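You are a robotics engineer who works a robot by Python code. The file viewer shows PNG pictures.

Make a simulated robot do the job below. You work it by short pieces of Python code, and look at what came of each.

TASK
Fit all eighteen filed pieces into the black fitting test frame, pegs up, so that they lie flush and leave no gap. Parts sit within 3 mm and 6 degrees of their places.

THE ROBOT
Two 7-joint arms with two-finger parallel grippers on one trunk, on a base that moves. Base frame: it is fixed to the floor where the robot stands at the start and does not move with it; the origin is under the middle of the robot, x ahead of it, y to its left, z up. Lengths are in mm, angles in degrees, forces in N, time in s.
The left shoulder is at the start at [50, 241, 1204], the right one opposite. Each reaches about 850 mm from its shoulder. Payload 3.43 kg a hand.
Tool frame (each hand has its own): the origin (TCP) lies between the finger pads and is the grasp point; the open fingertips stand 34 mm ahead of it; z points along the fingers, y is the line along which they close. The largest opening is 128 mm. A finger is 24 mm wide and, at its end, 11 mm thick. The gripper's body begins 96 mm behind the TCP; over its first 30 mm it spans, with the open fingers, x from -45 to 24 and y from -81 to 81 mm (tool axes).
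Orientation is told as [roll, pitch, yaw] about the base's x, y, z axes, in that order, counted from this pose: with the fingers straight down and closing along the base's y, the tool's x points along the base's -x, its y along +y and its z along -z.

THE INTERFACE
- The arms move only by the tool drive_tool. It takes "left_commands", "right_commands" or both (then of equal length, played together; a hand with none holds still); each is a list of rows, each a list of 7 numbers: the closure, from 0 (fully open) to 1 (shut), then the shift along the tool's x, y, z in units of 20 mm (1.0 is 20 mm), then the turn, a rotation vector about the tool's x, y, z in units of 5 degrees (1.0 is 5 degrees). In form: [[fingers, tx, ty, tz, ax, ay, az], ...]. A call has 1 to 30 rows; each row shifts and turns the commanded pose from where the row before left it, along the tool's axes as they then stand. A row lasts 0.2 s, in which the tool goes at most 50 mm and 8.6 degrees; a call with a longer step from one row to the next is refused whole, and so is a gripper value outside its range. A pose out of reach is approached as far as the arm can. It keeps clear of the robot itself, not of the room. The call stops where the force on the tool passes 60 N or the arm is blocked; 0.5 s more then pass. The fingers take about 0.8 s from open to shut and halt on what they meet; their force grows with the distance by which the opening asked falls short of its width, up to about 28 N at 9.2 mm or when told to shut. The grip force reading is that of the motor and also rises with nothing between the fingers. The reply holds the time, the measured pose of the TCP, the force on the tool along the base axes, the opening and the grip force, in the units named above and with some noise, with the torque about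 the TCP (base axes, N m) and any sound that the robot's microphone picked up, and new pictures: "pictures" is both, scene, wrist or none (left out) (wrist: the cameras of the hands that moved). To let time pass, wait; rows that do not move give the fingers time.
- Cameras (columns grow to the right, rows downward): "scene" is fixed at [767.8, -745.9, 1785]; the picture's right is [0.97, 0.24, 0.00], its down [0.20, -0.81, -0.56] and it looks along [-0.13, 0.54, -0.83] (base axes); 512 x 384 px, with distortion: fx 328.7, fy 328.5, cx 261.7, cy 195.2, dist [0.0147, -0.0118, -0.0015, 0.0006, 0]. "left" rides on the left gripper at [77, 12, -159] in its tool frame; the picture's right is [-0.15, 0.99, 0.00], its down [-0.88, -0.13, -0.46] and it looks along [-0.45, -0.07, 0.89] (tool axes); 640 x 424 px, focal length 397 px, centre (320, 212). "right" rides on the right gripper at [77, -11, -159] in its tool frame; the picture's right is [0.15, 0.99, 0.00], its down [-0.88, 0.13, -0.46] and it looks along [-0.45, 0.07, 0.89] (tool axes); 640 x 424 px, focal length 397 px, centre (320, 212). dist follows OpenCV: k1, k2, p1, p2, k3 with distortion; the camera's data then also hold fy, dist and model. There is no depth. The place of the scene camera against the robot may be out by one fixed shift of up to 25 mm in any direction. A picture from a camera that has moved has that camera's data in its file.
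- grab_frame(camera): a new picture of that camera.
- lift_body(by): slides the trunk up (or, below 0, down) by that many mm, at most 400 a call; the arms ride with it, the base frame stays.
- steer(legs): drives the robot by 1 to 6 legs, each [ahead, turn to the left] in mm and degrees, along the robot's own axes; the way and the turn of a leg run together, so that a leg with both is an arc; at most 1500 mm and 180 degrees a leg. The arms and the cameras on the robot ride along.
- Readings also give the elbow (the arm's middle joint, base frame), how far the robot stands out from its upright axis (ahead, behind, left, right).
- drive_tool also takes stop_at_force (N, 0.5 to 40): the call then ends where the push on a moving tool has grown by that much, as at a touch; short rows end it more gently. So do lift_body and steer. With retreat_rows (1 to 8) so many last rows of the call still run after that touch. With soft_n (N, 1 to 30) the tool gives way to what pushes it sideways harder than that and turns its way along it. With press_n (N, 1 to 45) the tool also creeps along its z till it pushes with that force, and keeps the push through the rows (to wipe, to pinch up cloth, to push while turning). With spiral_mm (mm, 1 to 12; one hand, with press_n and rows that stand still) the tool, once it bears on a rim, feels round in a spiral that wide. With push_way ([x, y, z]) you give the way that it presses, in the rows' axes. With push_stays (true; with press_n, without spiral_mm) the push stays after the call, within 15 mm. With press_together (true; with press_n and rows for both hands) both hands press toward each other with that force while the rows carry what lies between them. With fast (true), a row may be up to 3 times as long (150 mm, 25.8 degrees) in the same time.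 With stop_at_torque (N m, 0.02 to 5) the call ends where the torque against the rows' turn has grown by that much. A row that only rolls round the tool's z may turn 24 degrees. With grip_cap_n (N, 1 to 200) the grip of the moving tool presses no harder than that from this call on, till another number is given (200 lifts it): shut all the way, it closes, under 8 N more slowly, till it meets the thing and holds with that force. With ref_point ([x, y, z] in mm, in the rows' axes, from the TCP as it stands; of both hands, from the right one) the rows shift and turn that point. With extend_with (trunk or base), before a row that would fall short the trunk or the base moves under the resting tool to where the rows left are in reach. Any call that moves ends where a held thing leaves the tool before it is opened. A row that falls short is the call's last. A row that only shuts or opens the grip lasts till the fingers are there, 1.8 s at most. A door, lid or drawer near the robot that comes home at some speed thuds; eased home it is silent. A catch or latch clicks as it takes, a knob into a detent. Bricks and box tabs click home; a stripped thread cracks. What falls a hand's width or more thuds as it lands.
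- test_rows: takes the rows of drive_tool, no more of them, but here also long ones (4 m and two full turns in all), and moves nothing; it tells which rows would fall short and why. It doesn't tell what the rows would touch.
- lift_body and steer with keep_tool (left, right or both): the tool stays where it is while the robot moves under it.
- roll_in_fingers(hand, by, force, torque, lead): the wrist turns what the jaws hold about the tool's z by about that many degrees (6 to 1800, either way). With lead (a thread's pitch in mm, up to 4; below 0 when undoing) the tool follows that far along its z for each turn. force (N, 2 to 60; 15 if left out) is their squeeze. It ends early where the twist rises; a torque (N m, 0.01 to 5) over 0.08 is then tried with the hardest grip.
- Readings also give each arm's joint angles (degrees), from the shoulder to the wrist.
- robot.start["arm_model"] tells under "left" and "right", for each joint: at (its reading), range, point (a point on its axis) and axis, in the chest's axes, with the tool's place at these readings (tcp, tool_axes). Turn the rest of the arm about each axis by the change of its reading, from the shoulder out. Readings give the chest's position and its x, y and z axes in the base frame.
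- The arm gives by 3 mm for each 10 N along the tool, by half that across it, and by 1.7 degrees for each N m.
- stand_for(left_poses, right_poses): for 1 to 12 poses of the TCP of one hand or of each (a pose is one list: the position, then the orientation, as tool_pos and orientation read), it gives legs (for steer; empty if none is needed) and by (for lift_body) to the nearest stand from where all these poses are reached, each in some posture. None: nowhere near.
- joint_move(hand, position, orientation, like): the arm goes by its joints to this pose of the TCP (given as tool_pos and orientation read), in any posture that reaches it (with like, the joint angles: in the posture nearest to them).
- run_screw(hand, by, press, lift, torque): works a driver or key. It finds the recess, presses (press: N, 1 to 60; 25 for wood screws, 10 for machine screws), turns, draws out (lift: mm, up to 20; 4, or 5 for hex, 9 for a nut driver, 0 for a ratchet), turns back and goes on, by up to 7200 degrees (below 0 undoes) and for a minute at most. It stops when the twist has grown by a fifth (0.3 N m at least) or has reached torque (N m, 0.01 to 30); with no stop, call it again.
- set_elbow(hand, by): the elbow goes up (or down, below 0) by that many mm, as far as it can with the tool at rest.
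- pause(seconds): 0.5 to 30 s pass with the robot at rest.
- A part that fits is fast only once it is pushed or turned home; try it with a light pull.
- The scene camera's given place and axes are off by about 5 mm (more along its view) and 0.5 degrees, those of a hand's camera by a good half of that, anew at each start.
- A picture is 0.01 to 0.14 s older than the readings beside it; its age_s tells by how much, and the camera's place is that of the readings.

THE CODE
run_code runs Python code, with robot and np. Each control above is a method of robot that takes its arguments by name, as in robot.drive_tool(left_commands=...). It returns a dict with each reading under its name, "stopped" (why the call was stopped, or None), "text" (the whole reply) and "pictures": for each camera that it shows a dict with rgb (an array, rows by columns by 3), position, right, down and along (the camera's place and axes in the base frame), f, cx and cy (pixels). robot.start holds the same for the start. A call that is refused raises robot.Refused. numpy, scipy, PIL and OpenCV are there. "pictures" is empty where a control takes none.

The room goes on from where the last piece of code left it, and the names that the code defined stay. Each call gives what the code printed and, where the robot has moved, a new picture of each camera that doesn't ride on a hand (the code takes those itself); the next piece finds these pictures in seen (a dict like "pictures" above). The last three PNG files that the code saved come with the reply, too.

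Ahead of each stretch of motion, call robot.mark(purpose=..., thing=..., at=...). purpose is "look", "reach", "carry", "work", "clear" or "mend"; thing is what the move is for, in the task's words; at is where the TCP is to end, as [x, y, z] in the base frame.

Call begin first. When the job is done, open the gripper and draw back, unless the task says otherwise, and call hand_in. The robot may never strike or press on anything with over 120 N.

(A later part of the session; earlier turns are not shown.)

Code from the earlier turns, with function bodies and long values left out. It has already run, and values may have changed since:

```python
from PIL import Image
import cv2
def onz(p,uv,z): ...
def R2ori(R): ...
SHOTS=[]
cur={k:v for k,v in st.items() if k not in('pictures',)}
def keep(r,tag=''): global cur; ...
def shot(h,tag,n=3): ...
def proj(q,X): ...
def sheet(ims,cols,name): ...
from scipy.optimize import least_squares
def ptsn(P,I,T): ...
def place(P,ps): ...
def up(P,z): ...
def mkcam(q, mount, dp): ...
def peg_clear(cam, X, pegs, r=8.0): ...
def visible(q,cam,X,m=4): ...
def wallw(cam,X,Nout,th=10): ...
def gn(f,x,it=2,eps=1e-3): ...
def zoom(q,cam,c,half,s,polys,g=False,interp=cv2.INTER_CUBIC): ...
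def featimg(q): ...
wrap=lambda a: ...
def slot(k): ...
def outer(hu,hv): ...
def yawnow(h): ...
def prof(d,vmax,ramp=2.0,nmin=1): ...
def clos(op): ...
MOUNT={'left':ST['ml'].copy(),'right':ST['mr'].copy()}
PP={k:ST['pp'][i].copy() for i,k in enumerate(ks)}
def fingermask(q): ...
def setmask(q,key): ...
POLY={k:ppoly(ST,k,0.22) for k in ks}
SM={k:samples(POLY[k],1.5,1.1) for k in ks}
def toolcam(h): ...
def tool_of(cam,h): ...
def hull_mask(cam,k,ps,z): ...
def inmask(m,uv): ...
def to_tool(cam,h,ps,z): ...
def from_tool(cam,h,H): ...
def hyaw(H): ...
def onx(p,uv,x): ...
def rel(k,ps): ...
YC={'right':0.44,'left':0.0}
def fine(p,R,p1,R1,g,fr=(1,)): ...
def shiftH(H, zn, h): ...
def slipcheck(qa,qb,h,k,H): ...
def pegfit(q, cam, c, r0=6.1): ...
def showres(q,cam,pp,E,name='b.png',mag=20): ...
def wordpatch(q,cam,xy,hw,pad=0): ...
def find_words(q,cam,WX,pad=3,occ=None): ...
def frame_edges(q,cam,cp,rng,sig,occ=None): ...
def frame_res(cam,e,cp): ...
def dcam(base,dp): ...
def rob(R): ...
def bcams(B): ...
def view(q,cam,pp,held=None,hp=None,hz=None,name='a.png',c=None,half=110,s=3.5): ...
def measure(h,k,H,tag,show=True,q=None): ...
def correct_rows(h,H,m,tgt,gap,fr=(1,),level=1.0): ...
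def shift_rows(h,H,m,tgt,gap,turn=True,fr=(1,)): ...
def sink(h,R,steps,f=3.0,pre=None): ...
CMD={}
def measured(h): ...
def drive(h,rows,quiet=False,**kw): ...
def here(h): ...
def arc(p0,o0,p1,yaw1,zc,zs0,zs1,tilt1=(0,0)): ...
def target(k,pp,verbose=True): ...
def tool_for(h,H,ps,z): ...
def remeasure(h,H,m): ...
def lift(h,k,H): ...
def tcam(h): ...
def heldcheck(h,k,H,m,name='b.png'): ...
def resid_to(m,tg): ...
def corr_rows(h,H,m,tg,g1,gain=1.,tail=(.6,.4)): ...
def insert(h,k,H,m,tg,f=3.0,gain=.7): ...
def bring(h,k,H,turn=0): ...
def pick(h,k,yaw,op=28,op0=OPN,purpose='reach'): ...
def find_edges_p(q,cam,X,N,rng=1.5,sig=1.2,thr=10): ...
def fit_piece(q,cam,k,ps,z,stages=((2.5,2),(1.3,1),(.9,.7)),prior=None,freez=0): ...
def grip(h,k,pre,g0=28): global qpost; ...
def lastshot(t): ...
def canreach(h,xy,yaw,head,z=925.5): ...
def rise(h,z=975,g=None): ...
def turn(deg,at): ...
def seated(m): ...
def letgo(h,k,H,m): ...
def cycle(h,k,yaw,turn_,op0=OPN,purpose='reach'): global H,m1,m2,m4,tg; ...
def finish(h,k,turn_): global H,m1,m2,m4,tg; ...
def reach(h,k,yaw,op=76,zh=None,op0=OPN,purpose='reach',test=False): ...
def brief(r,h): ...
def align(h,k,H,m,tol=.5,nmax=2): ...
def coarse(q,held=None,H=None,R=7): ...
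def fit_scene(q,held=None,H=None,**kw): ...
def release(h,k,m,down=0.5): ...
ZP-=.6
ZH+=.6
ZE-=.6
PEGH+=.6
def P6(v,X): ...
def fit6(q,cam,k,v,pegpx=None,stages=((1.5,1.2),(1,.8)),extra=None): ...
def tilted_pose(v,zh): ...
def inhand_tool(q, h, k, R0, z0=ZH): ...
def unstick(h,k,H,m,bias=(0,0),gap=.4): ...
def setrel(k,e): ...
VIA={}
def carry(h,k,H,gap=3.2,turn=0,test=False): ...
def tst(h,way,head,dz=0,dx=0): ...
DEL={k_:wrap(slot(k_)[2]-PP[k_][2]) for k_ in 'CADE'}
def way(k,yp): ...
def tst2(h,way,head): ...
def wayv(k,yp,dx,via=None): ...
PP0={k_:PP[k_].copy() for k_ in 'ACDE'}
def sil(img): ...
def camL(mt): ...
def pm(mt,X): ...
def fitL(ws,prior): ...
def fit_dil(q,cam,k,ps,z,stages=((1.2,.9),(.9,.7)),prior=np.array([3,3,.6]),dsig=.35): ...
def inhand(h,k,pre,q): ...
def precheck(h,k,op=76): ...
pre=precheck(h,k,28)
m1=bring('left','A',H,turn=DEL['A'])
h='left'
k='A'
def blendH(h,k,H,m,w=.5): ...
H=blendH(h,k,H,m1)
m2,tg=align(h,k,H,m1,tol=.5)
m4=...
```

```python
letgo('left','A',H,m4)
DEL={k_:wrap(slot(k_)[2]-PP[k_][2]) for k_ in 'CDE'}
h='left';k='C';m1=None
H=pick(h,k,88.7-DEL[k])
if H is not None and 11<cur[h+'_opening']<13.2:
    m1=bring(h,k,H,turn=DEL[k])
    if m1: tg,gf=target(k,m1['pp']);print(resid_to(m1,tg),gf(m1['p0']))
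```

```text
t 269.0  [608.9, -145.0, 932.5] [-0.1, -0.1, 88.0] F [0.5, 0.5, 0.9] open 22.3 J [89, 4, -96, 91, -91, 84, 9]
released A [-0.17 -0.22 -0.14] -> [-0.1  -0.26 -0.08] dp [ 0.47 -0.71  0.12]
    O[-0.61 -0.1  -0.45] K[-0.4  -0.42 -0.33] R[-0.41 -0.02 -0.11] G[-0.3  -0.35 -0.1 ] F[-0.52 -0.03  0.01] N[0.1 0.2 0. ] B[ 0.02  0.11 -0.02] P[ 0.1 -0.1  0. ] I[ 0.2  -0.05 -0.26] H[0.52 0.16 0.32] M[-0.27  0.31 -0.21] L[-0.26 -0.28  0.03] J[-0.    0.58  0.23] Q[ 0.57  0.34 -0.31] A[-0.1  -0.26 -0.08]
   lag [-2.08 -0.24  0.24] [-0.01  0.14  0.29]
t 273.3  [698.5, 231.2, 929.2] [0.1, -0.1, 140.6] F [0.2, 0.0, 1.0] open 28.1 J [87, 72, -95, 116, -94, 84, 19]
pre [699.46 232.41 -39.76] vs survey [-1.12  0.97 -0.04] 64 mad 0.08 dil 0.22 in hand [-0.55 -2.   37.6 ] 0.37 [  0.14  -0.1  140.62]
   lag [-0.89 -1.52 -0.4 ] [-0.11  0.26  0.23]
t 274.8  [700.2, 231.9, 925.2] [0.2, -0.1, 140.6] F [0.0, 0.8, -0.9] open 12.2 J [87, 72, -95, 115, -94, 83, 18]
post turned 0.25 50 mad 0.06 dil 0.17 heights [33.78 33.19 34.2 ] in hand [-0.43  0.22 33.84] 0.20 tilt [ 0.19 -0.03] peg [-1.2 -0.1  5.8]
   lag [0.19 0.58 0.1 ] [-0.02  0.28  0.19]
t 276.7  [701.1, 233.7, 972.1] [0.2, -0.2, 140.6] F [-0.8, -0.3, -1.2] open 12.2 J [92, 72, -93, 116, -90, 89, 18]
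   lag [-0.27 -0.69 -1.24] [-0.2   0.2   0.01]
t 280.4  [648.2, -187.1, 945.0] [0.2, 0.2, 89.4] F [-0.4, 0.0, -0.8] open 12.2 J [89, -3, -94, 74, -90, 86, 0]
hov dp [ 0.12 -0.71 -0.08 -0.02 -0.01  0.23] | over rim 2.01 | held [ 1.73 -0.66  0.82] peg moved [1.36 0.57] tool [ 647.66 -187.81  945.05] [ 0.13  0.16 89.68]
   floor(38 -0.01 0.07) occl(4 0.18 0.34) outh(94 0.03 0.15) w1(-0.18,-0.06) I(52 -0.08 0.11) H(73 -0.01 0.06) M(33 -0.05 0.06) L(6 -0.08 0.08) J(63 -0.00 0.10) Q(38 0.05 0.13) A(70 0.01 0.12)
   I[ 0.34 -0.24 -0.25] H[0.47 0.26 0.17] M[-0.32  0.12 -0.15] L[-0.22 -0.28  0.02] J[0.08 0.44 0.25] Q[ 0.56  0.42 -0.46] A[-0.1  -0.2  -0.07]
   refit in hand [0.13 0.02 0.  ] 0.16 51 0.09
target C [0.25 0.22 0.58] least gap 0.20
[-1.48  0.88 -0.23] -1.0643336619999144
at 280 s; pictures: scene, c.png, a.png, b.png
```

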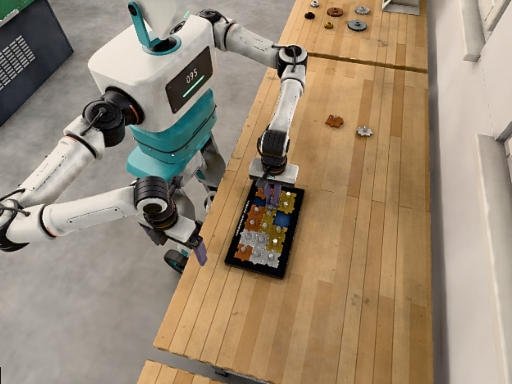

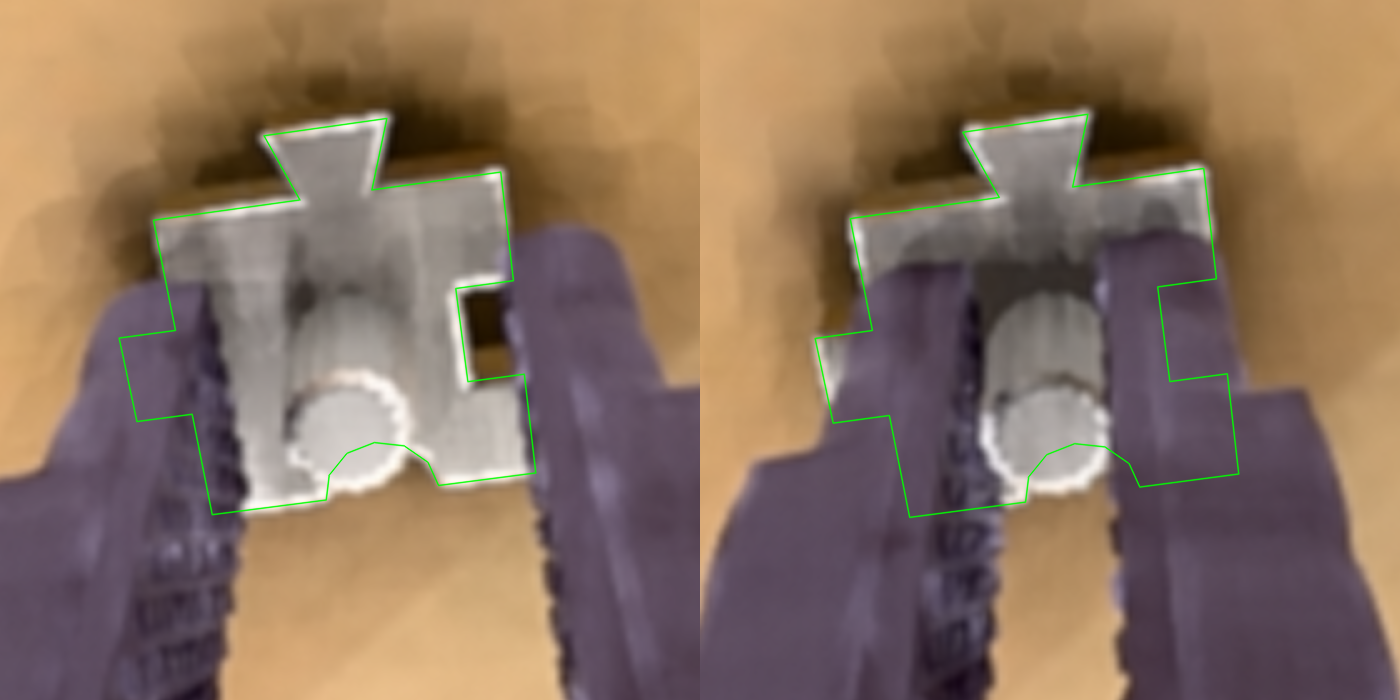

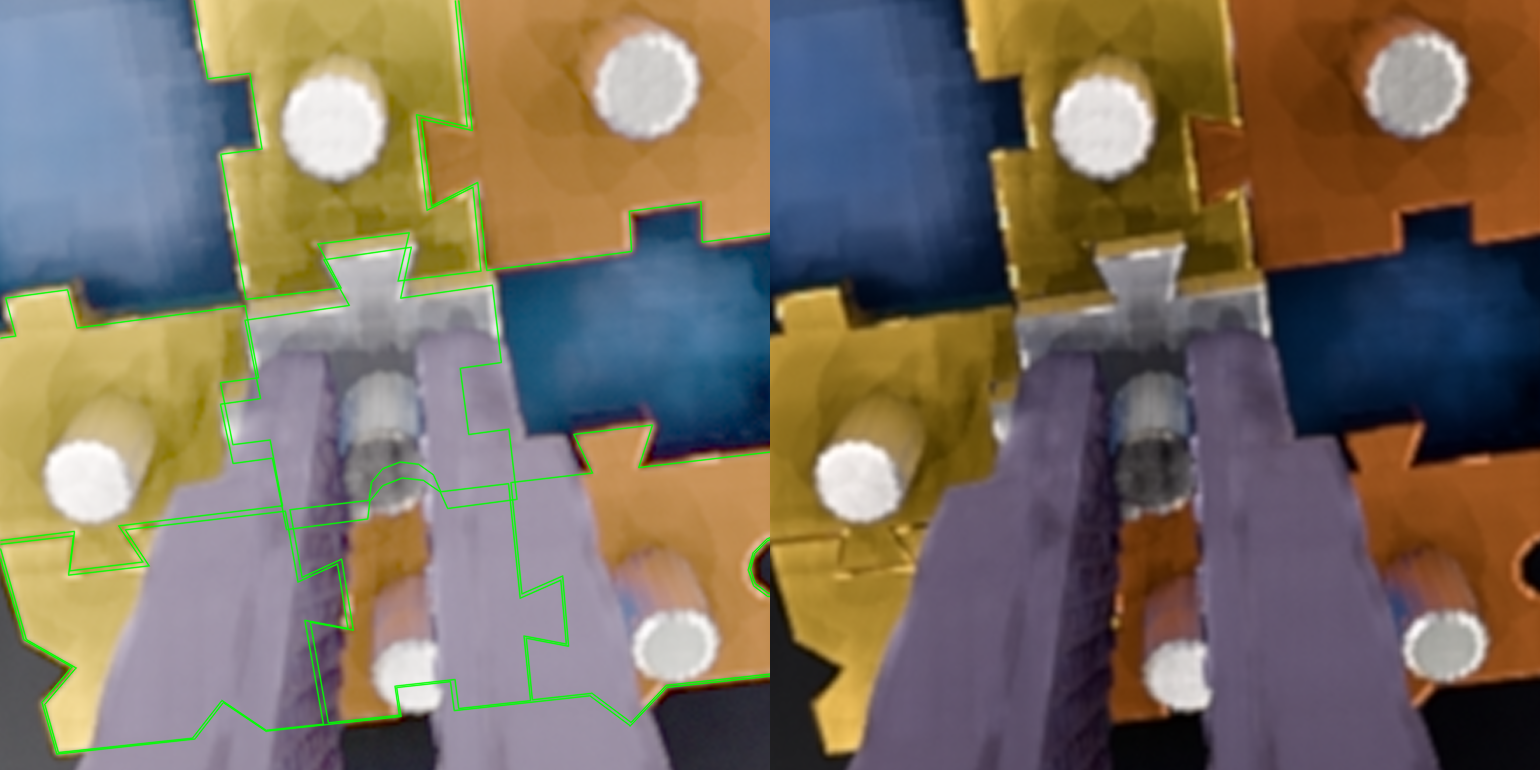

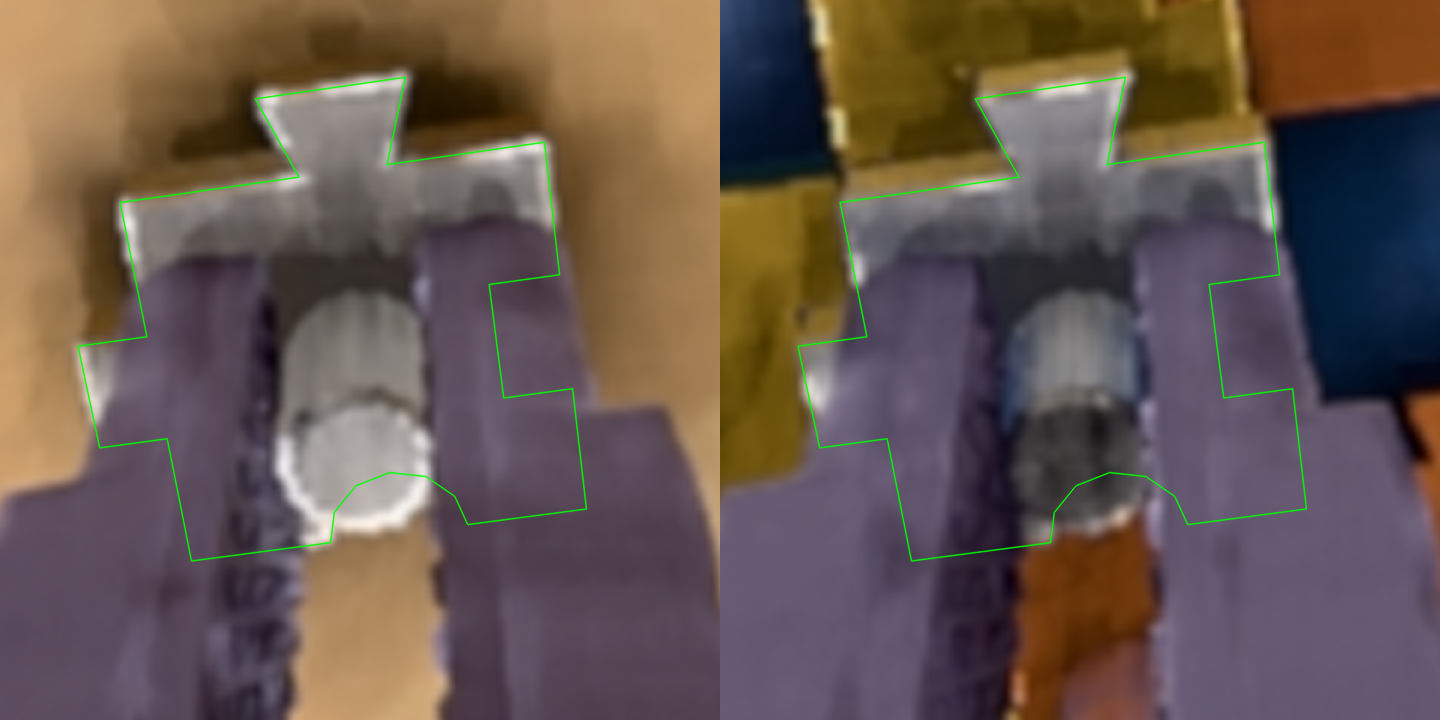

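```python
H=blendH(h,k,H,m1)
m2,tg=align(h,k,H,m1,tol=.5)
if np.linalg.norm(resid_to(m2,tg)[:2])<.8:
    r=insert(h,k,H,m2,tg);m4=measure(h,k,H,'seat');print(seated(m4))
```

```text
blend [0.03 0.03 0.  ] 0.04 {'n': 50, 'mad': 0.0736685129565344, 'dl': np.float64(0.09240839170624532)}
target C [0.25 0.22 0.58] least gap 0.20
   off by [-1.51  0.91 -0.19] least gap now -1.08
t 281.2  [647.8, -186.2, 945.2] [0.2, 0.1, 89.4] F [-0.5, -0.4, 0.1] open 12.2 J [89, -3, -94, 74, -90, 86, 0]
cor dp [ 0.19  0.06 -0.25 -0.05 -0.03  0.26] | over rim 1.56 | held [0.16 0.05 0.79] peg moved [1.36 0.47] tool [ 648.48 -186.27  944.6 ] [ 0.19  0.09 89.7 ]
   floor(38 -0.02 0.07) outh(94 0.02 0.12) w1(-0.17,-0.06) I(51 -0.08 0.11) H(72 -0.00 0.06) M(33 -0.05 0.05) L(6 -0.07 0.07) J(62 -0.02 0.11) Q(39 0.03 0.14) A(71 -0.00 0.06)
   I[ 0.32 -0.22 -0.2 ] H[0.49 0.24 0.18] M[-0.31  0.13 -0.19] L[-0.22 -0.28  0.02] J[0.1  0.45 0.27] Q[ 0.58  0.45 -0.41] A[-0.12 -0.25 -0.16]
   off by [ 0.1   0.18 -0.21] least gap now 0.07
t 284.2 stopped in row 12 (left hand): the force on the tool changed by as much as  [648.5, -185.7, 933.7] [0.1, 0.1, 88.9] F [-0.3, -0.1, 0.2] open 12.2 J [88, -3, -94, 74, -90, 85, 0]
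seat dp [ 0.55 -0.1  -0.4  -0.05 -0.03  0.23] | over rim -9.94 | held [0.14 0.2  0.27] peg moved [1.47 0.4 ] tool [ 648.59 -186.26  933.1 ] [ 0.13  0.09 89.18]
   floor(38 -0.01 0.05) outh(94 0.02 0.12) w1(-0.17,-0.06) I(52 -0.07 0.11) H(71 -0.01 0.04) M(32 -0.05 0.05) L(6 0.10 0.17) J(63 -0.02 0.12) Q(37 0.04 0.17) A(70 0.02 0.08)
   I[ 0.28 -0.17 -0.15] H[0.48 0.26 0.2 ] M[-0.3   0.16 -0.21] L[-0.29 -0.28  0.03] J[0.09 0.44 0.28] Q[ 0.59  0.38 -0.38] A[-0.08 -0.17 -0.16]
True
at 284 s; pictures: scene, a.png
```

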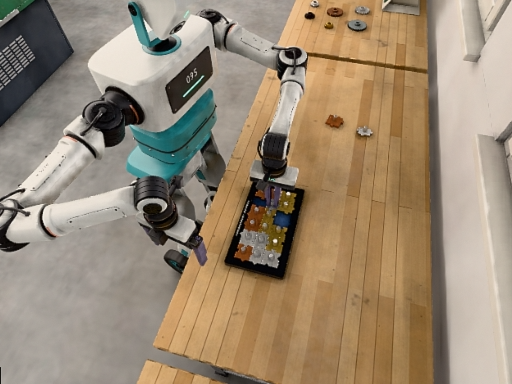

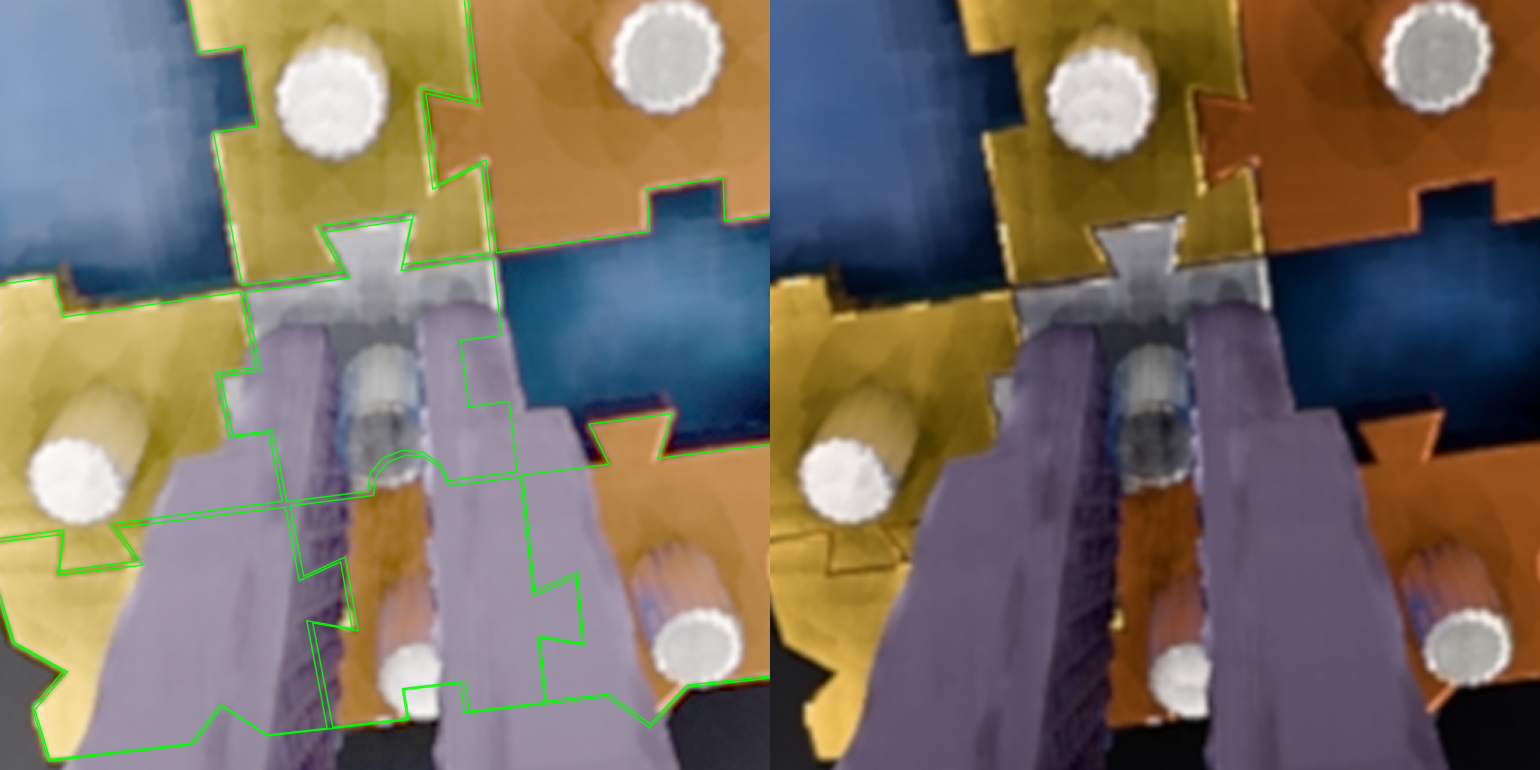

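```python
letgo('left','C',H,m4)
h='left';k='D';m1=None
H=pick(h,k,88.7-DEL[k])
if H is not None and 11<cur[h+'_opening']<13.2:
    m1=bring(h,k,H,turn=DEL[k])
    if m1: tg,gf=target(k,m1['pp']);print(resid_to(m1,tg),gf(m1['p0']))
```

```text
t 285.0  [648.5, -185.7, 933.7] [0.1, 0.1, 88.9] F [0.0, 0.3, -0.1] open 22.3 J [88, -3, -94, 74, -90, 85, 0]
released C [0.12 0.21 0.27] -> [0.12 0.08 0.23] dp [ 0.57 -0.14 -0.45]
    O[-0.61 -0.1  -0.45] K[-0.4  -0.42 -0.33] R[-0.41 -0.02 -0.11] G[-0.3  -0.35 -0.1 ] F[-0.52 -0.03  0.01] N[0.1 0.2 0. ] B[ 0.02  0.11 -0.02] P[ 0.1 -0.1  0. ] I[ 0.3  -0.25 -0.1 ] H[0.45 0.25 0.13] M[-0.31  0.14 -0.22] L[-0.29 -0.28  0.03] J[0.07 0.41 0.31] Q[ 0.63  0.43 -0.44] A[-0.11 -0.15 -0.18] C[0.12 0.08 0.23]
   lag [-0.57  0.91 -0.26] [ 0.17 -0.14  0.04]
t 289.6  [794.2, 249.7, 928.7] [-0.2, 0.1, 166.5] F [-0.3, 0.3, 0.2] open 28.1 J [88, 62, -94, 91, -92, 84, 30]
pre [794.39 249.51 -13.73] vs survey [-0.39  0.73 -0.16] 95 mad 0.05 dil 0.15 in hand [ 0.02  0.76 37.39] 0.19 [ -0.19   0.07 166.47]
   lag [-0.79  0.33  1.19] [ 0.22 -0.17  0.03]
t 290.8  [793.8, 248.8, 926.9] [-0.2, 0.1, 166.5] F [-0.2, -0.4, 0.3] open 12.3 J [87, 62, -94, 91, -92, 83, 30]
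post turned 0.00 97 mad 0.06 dil 0.15 heights [35.41 34.77 34.2 ] in hand [-0.39  0.35 34.78] 0.24 tilt [-0.15  0.17] peg [-1.43  0.24  5.44]
   lag [ 0.07 -0.04  1.9 ] [ 0.2  -0.04  0.02]
t 292.6  [794.5, 248.5, 973.9] [-0.2, 0.0, 166.5] F [0.4, 0.5, -2.3] open 12.3 J [91, 62, -92, 92, -90, 89, 30]
   lag [ 2.03  0.54 -0.38] [ 0.   0.1 -0. ]
t 296.5  [691.6, -230.9, 946.8] [0.1, 0.0, 88.8] F [0.6, 0.2, -1.9] open 12.3 J [89, -15, -93, 48, -89, 87, -14]
hov dp [-0.21 -0.75 -0.37 -0.   -0.03  0.31] | over rim 2.69 | held [0.78 1.61 0.2 ] peg moved [0.84 0.57] tool [ 691.03 -231.93  946.67] [ 0.1   0.02 89.11]
   floor(10 -0.16 0.16) occl(4 0.26 0.26) outh(68 -0.04 0.06) w1(-0.15,-0.01) w2(-0.14,0.02) w3(-0.18,0.02) N(13 -0.24 0.24) B(24 -0.03 0.06) I(30 -0.03 0.23) H(74 0.02 0.06) M(14 0.18 0.20) A(61 0.05 0.09) C(30 -0.01 0.06)
   N[0.07 0.02 0.14] B[ 0.13  0.21 -0.04] P[ 0.18 -0.05  0.  ] I[ 0.33 -0.26 -0.27] H[0.37 0.28 0.17] M[-0.3   0.17 -0.21] Q[ 0.63  0.47 -0.44] A[-0.06 -0.25 -0.17] C[-0.02  0.07  0.19]
   refit in hand [0.02 0.14 0.  ] -0.22 96 0.12
target D [ 0.31  0.22 -0.12] least gap -0.00
[-0.46 -1.39 -0.32] -1.2742924502873956
at 297 s; pictures: scene, c.png, a.png, b.png
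```

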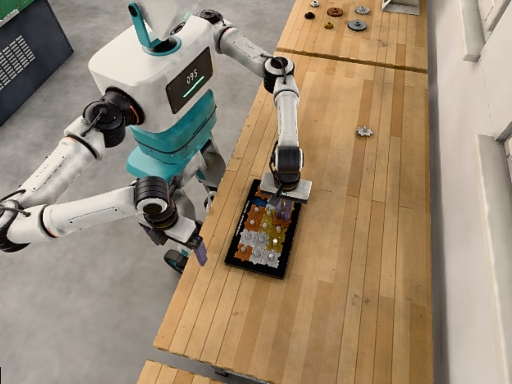

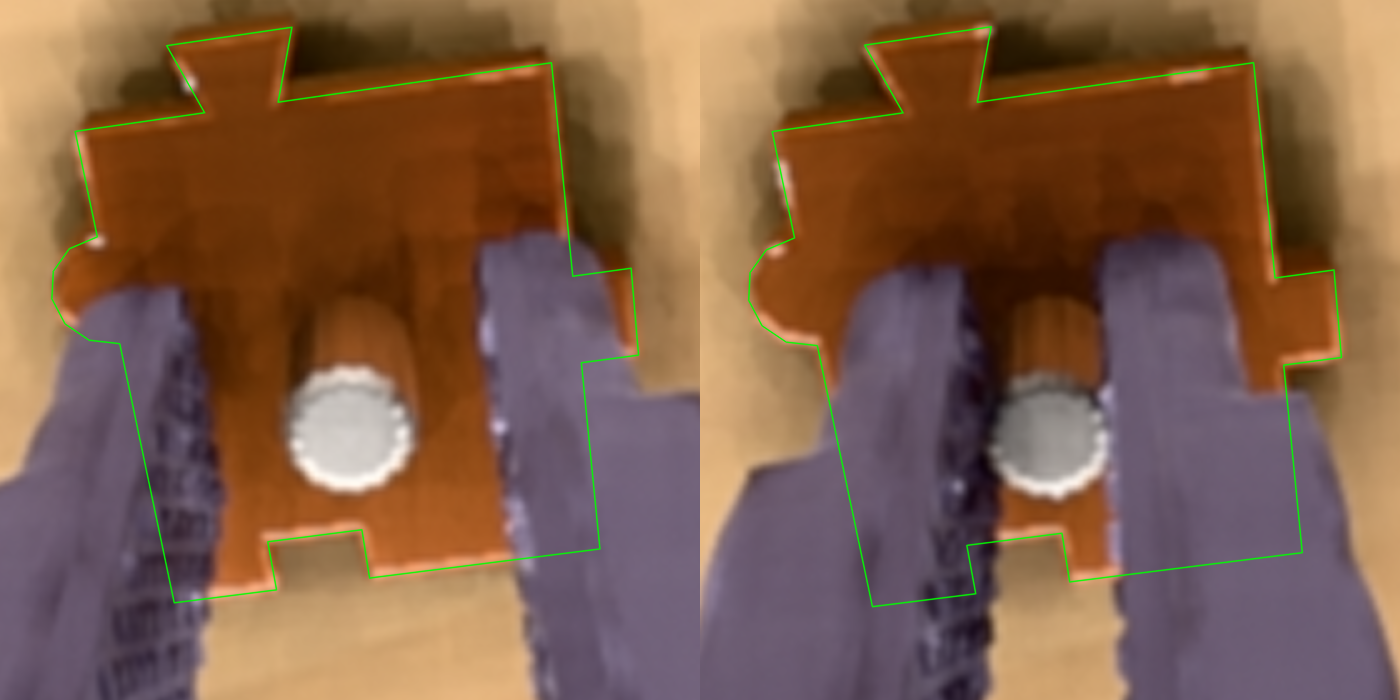

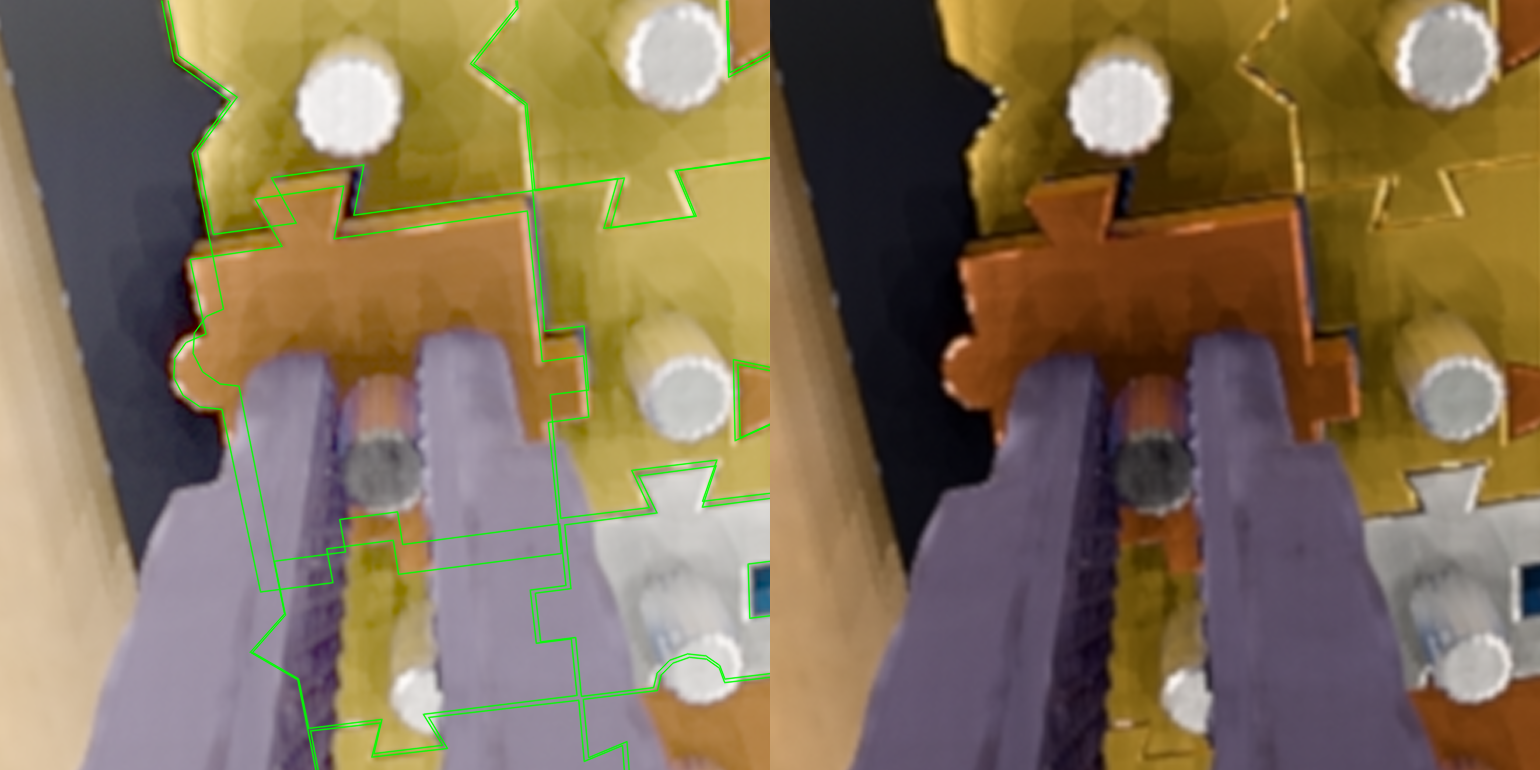

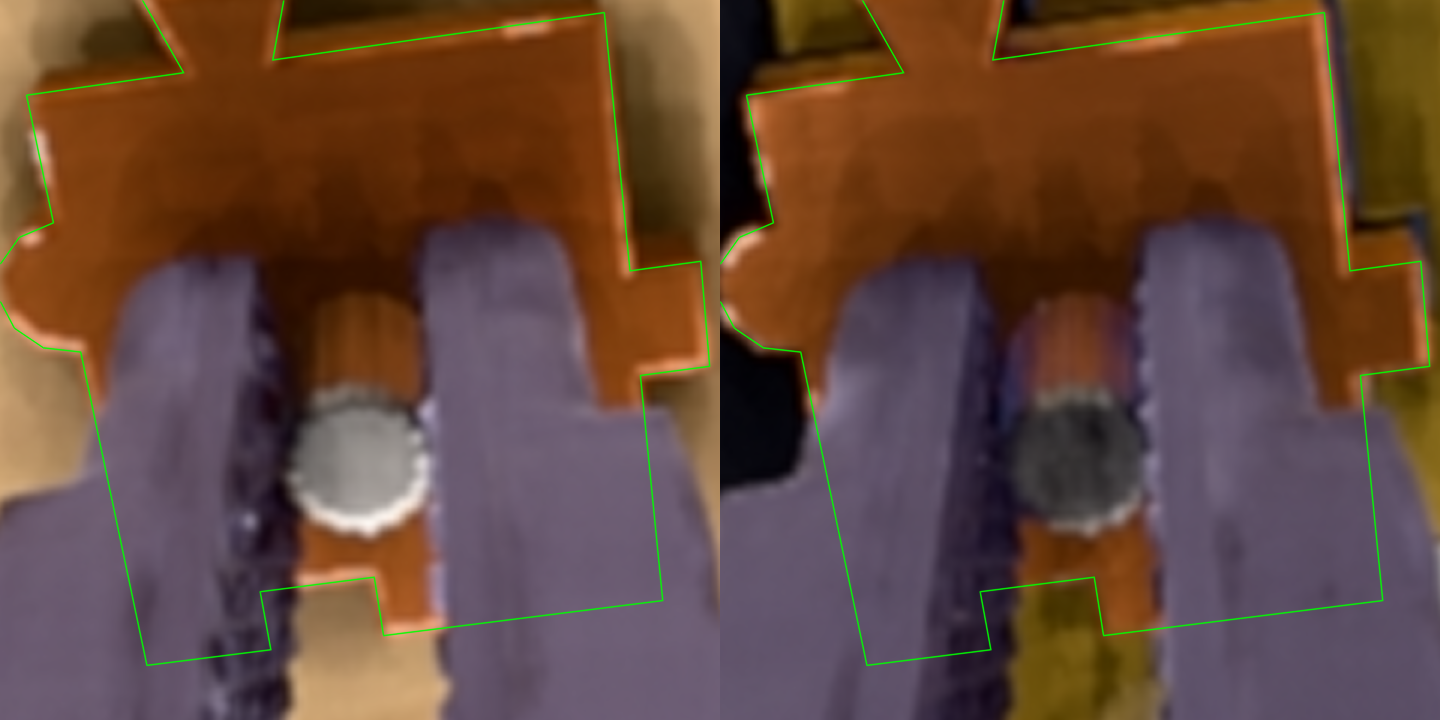

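```python
H=blendH(h,k,H,m1)
m2,tg=align(h,k,H,m1,tol=.5)
if np.linalg.norm(resid_to(m2,tg)[:2])<.8:
    r=insert(h,k,H,m2,tg);m4=measure(h,k,H,'seat');print(seated(m4))
```

```text
blend [-0.01  0.05  0.  ] -0.10 {'n': 97, 'mad': 0.09773724638418729, 'dl': np.float64(0.10075460766699322)}
target D [ 0.31  0.22 -0.12] least gap -0.00
   off by [-0.46 -1.34 -0.42] least gap now -1.24
t 297.3  [690.0, -230.5, 946.3] [0.2, 0.0, 88.3] F [-0.8, 0.4, -1.9] open 12.3 J [89, -14, -93, 49, -89, 87, -14]
cor dp [-0.14 -0.19 -0.77 -0.03 -0.05  0.35] | over rim 1.56 | held [-0.04  0.22 -0.13] peg moved [0.79 0.59] tool [ 689.74 -231.07  945.53] [ 0.16  0.04 88.68]
   floor(12 -0.12 0.17) occl(4 0.26 0.26) outh(69 -0.02 0.08) w1(-0.16,-0.01) w2(-0.19,0.02) w3(-0.19,0.01) N(13 -0.16 0.16) B(22 -0.00 0.07) I(28 0.00 0.15) H(74 0.03 0.06) M(10 0.34 0.34) A(60 0.04 0.09) C(29 0.02 0.04)
   N[0.06 0.02 0.14] B[ 0.13  0.2  -0.06] P[ 0.17 -0.03  0.  ] I[ 0.34 -0.27 -0.21] H[0.36 0.27 0.16] M[-0.3   0.23 -0.25] Q[ 0.64  0.48 -0.44] A[-0.11 -0.23 -0.23] C[0.04 0.09 0.19]
   off by [0.37 0.   0.01] least gap now -0.38
t 299.0 stopped in row 6 (left hand): the force on the tool changed by as much as w [689.6, -231.3, 942.8] [0.3, 0.0, 88.3] F [-0.4, -0.2, -2.2] open 12.3 J [88, -15, -93, 49, -89, 87, -14]
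seat dp [ 0.28 -0.58 -0.06  0.   -0.04  0.35] | over rim -0.85 | held [ 0.32  0.18 -0.13] peg moved [0.91 0.51] tool [ 689.74 -231.48  943.12] [ 0.25 -0.02 88.67]
   floor(10 -0.24 0.25) occl(4 0.30 0.30) outh(68 -0.04 0.05) w1(-0.13,0.00) w2(-0.16,0.01) w3(-0.14,0.01) N(13 -0.14 0.14) B(24 -0.02 0.06) I(27 -0.01 0.11) H(74 0.03 0.07) M(9 0.39 0.39) A(60 0.03 0.09) C(30 -0.02 0.04)
   N[ 0.02 -0.01  0.18] B[ 0.15  0.24 -0.04] P[ 0.18 -0.02  0.  ] I[ 0.35 -0.33 -0.23] H[0.38 0.34 0.15] M[-0.26  0.19 -0.26] Q[ 0.6   0.49 -0.44] A[-0.11 -0.22 -0.21] C[0.03 0.1  0.22]
False
at 299 s; pictures: scene, a.png
```

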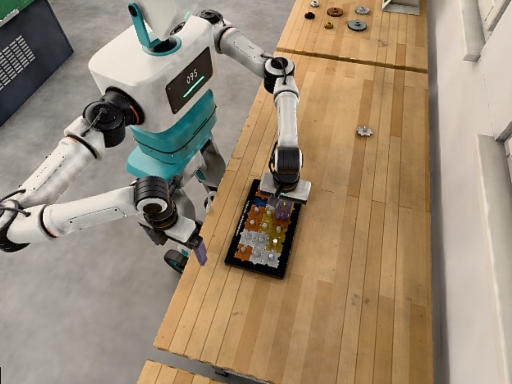

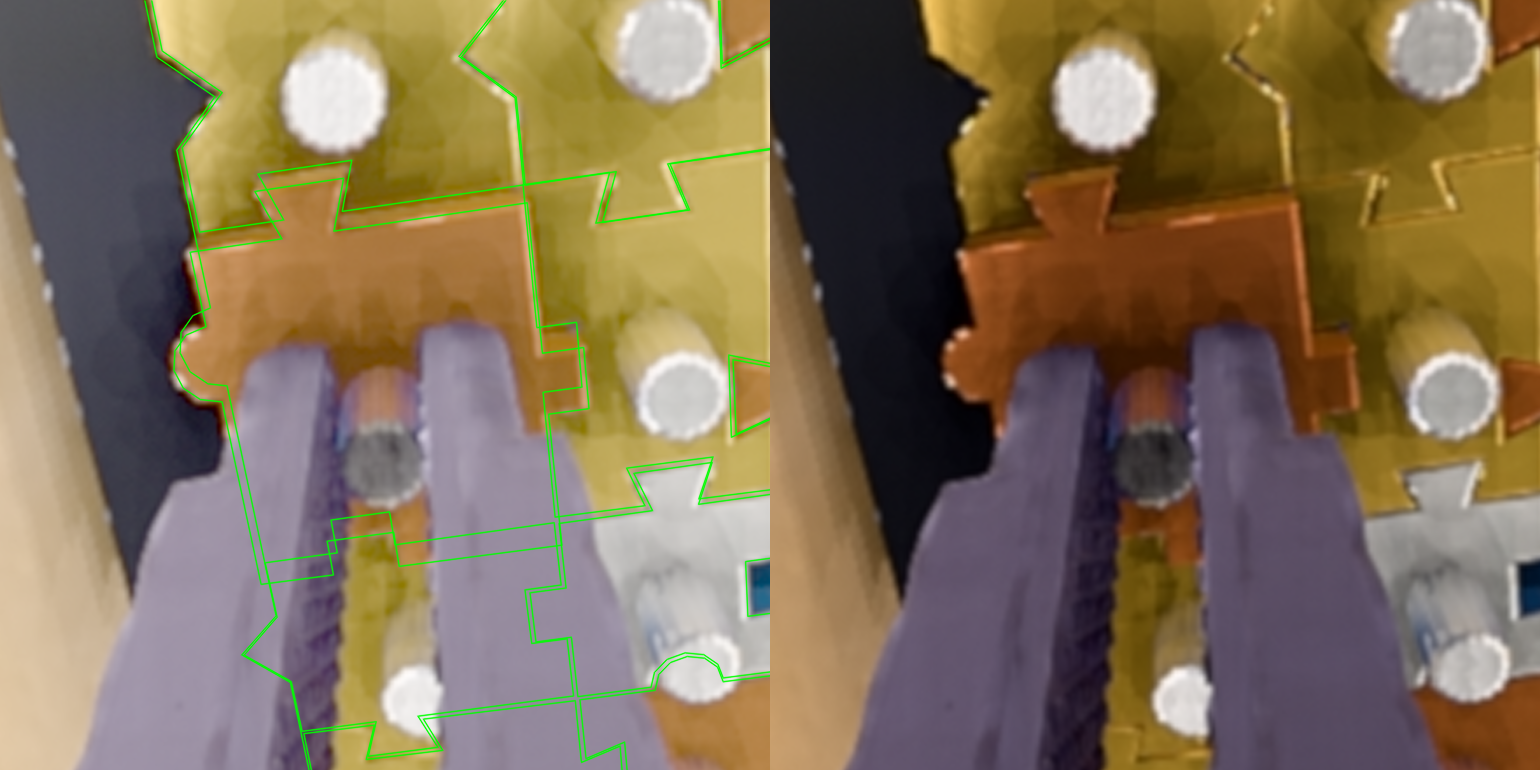

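```python
robot.mark(purpose='carry',thing='filed piece',at=[float(tg[0]),float(tg[1]),float(ZE+ZH)])
r=keep(robot.drive_tool(left_commands=[[1,0,0,0,0,0,0]]*3,press_n=5,spiral_mm=1.5));CMD[h]=measured(h)
print(r['text'][:1500])
m4=measure(h,k,H,'seat');print(seated(m4));heldcheck(h,k,H,m4)
```

```text
t: 316.7
left_tool_pos: [689.5, -231.2, 934.7]
left_orientation: [0.3, -0.1, 87.7]
left_wrist_force: [-3.0, 3.7, 3.6]
left_mean force: [-0.39, 0.5, 2.34]
left_ft_torque: [-0.01, 0.0, 0.02]
left_opening: 12.4
left_gripper_force: 28.4
left_joint angles: [87.5, -15.2, -93.6, 47.7, -89.6, 86.3, -15.5]
left_elbow: [604.3, 57.4, 1191.5]
right_tool_pos: [455.4, -438.9, 1015.5]
right_orientation: [0.2, 0.2, -101.0]
right_wrist_force: [-0.4, 0.1, 0.4]
right_mean force: [0.03, 0.01, -0.05]
right_ft_torque: [0.0, -0.01, -0.02]
right_opening: 127.6
right_gripper_force: 0.0
right_joint angles: [67.4, 88.2, -56.9, 127.9, -84.1, 98.6, -52.8]
right_elbow: [181.3, -553.3, 1204.5]
left joints allow a turn about the tool's z of: [150.0, -180.0]
the left tool went since the first touch: [0.7, -0.2, -0.4]
trunk travel left (down, up): [-375.0, 26.0]
robot x, y, heading: [236.6, 0.2, -13.7]
stands out: [565.0, 280.0, 304.0, 613.0]
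chest position: [235.7, 0.9, 1205.0]
chest axes: [[0.9709, -0.2393, 0.0008], [0.2393, 0.9709, -0.0003], [-0.0007, 0.0005, 1.0]]
seat dp [ 0.05 -1.29 -0.47 -0.01  0.02  0.21] | over rim -10.09 | held [ 0.73  0.59 -0.86] peg moved [0.31 0.2 ] tool [ 690.17 -231.97  933.88] [ 0.29 -0.13 87.95]
   floor(13 -0.42 0.42) occl(4 -0.10 0.54) outh(67 -0.16 0.16) w1(-0.04,-0.06) w2(-0.06,-0.04) w3(-0.10,-0.03) N(13 -0.07 0.08) B(23 0.04 0.08) I(26 0.09 0.12) H(75 0.10 0.11) M(6 0.07 0.08) A(57 0.00 0.10) C(30 0.10 0.12)
   N[0.14 0.05 0.07] B[0.14 0.06 0.  ] P[ 0.19 -0.03  0.  ] I[ 0.19  0.01 -0.02] H[ 0.02 -0.11  0.03] M[-0.32  0.17 -0.22] Q[ 0.55  0.34 -0.44] A[-0.01 -0.04 -0.17] C[-0.06 -0.19  0.18]
True
   refit in hand [-0.17 -0.1  -0.  ] -0.52 96 0.28
at 317 s; pictures: scene, a.png, b.png
```

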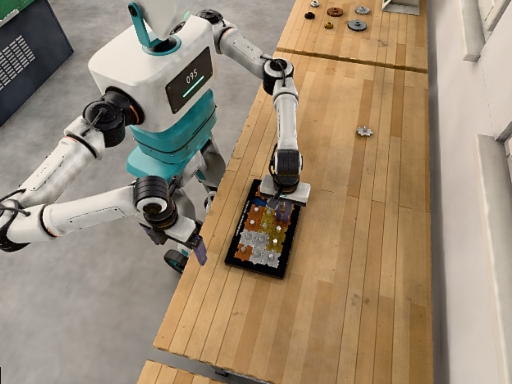

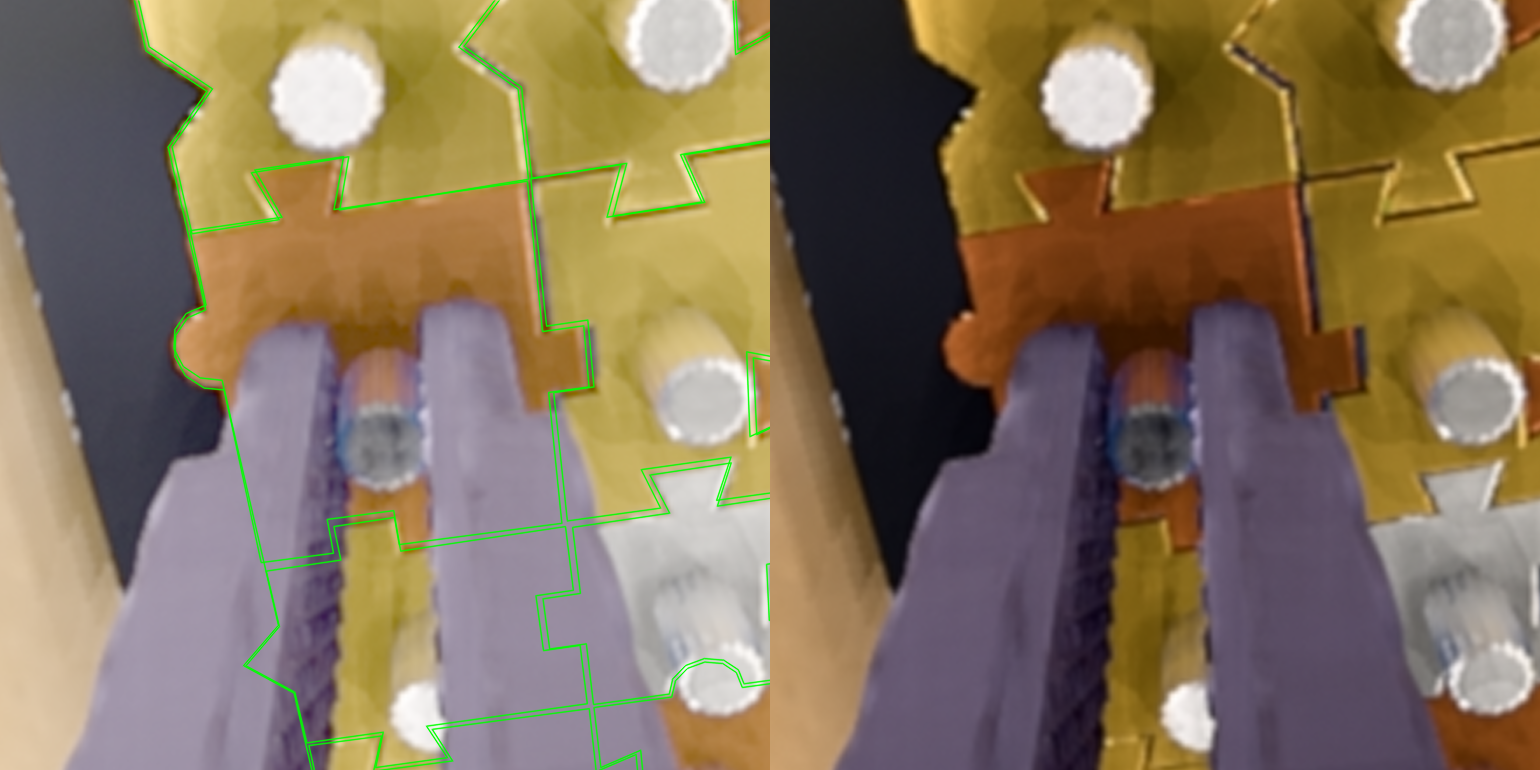

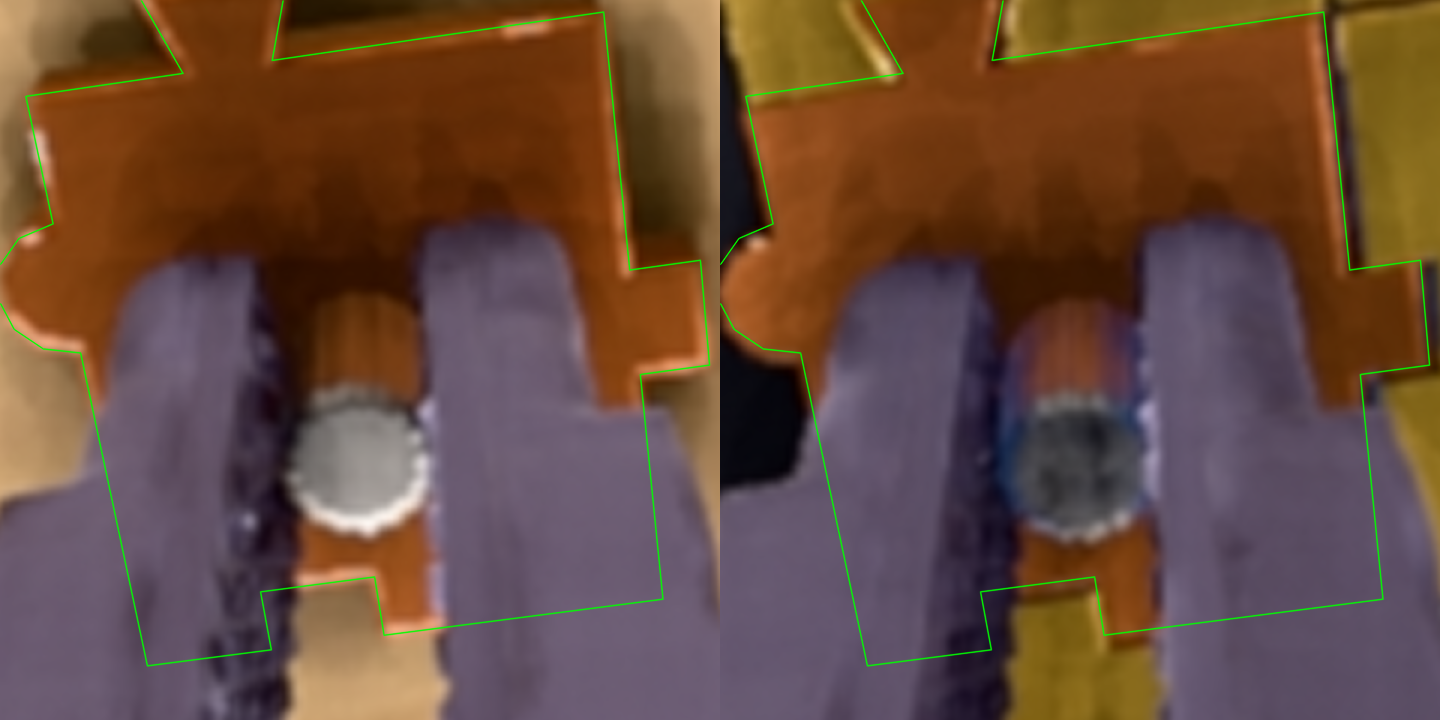

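```python
letgo('left','D',H,m4)
q=SHOTS[-1]
cam,dp,pp,info,X=fit_scene(q,psig=(.6,.6,.6));print(dp,info);print(' '.join('%s%s'%(k_,rel(k_,v)) for k_,v in pp.items()))
Image.fromarray(cv2.resize(q['rgb'][:330],None,fx=2.5,fy=2.5,interpolation=cv2.INTER_CUBIC)).save('a.png')
```

```text
t 317.8  [689.1, -230.2, 933.4] [0.3, -0.2, 88.7] F [-0.4, 0.8, -1.1] open 22.2 J [88, -15, -94, 48, -90, 86, -15]
released D [ 0.76  0.59 -0.86] -> [ 0.27  0.54 -0.73] dp [ 0.55 -1.21 -0.74]
    O[-0.61 -0.1  -0.45] K[-0.4  -0.42 -0.33] R[-0.41 -0.02 -0.11] G[-0.3  -0.35 -0.1 ] F[-0.52 -0.03  0.01] N[ 0.17 -0.07  0.08] B[ 0.22 -0.03 -0.03] P[ 0.34 -0.04  0.  ] I[0.16 0.22 0.05] H[-0.12 -0.23  0.04] M[-0.32  0.17 -0.22] L[-0.29 -0.28  0.03] J[0.07 0.41 0.31] Q[ 0.41  0.21 -0.45] A[-0.05 -0.07 -0.19] C[-0.27 -0.36  0.18] D[ 0.27  0.54 -0.73]
[ 0.52 -1.21 -0.67  0.   -0.03  0.21] floor(9 -0.31 0.32) occl(4 -0.58 0.58) outh(63 -0.04 0.10) w1(-0.15,-0.00) w2(-0.18,-0.01) w3(-0.20,-0.01) N(13 0.00 0.04) B(23 0.01 0.05) I(28 -0.02 0.09) H(73 0.02 0.05) A(52 0.02 0.08) C(30 0.01 0.05) D(13 -0.02 0.07)
O[-0.61 -0.1  -0.45] K[-0.4  -0.42 -0.33] R[-0.41 -0.02 -0.11] G[-0.3  -0.35 -0.1 ] F[-0.52 -0.03  0.01] N[ 0.13 -0.08  0.05] B[ 0.26 -0.06 -0.09] P[ 0.45 -0.06  0.  ] I[0.14 0.27 0.18] H[-0.18 -0.28  0.07] M[-0.32  0.17 -0.22] L[-0.29 -0.28  0.03] J[0.07 0.41 0.31] Q[ 0.25  0.02 -0.45] A[-0.12 -0.15 -0.19] C[-0.45 -0.43  0.24] D[ 0.12  0.59 -0.59]
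at 318 s; pictures: scene, b.png, a.png
```

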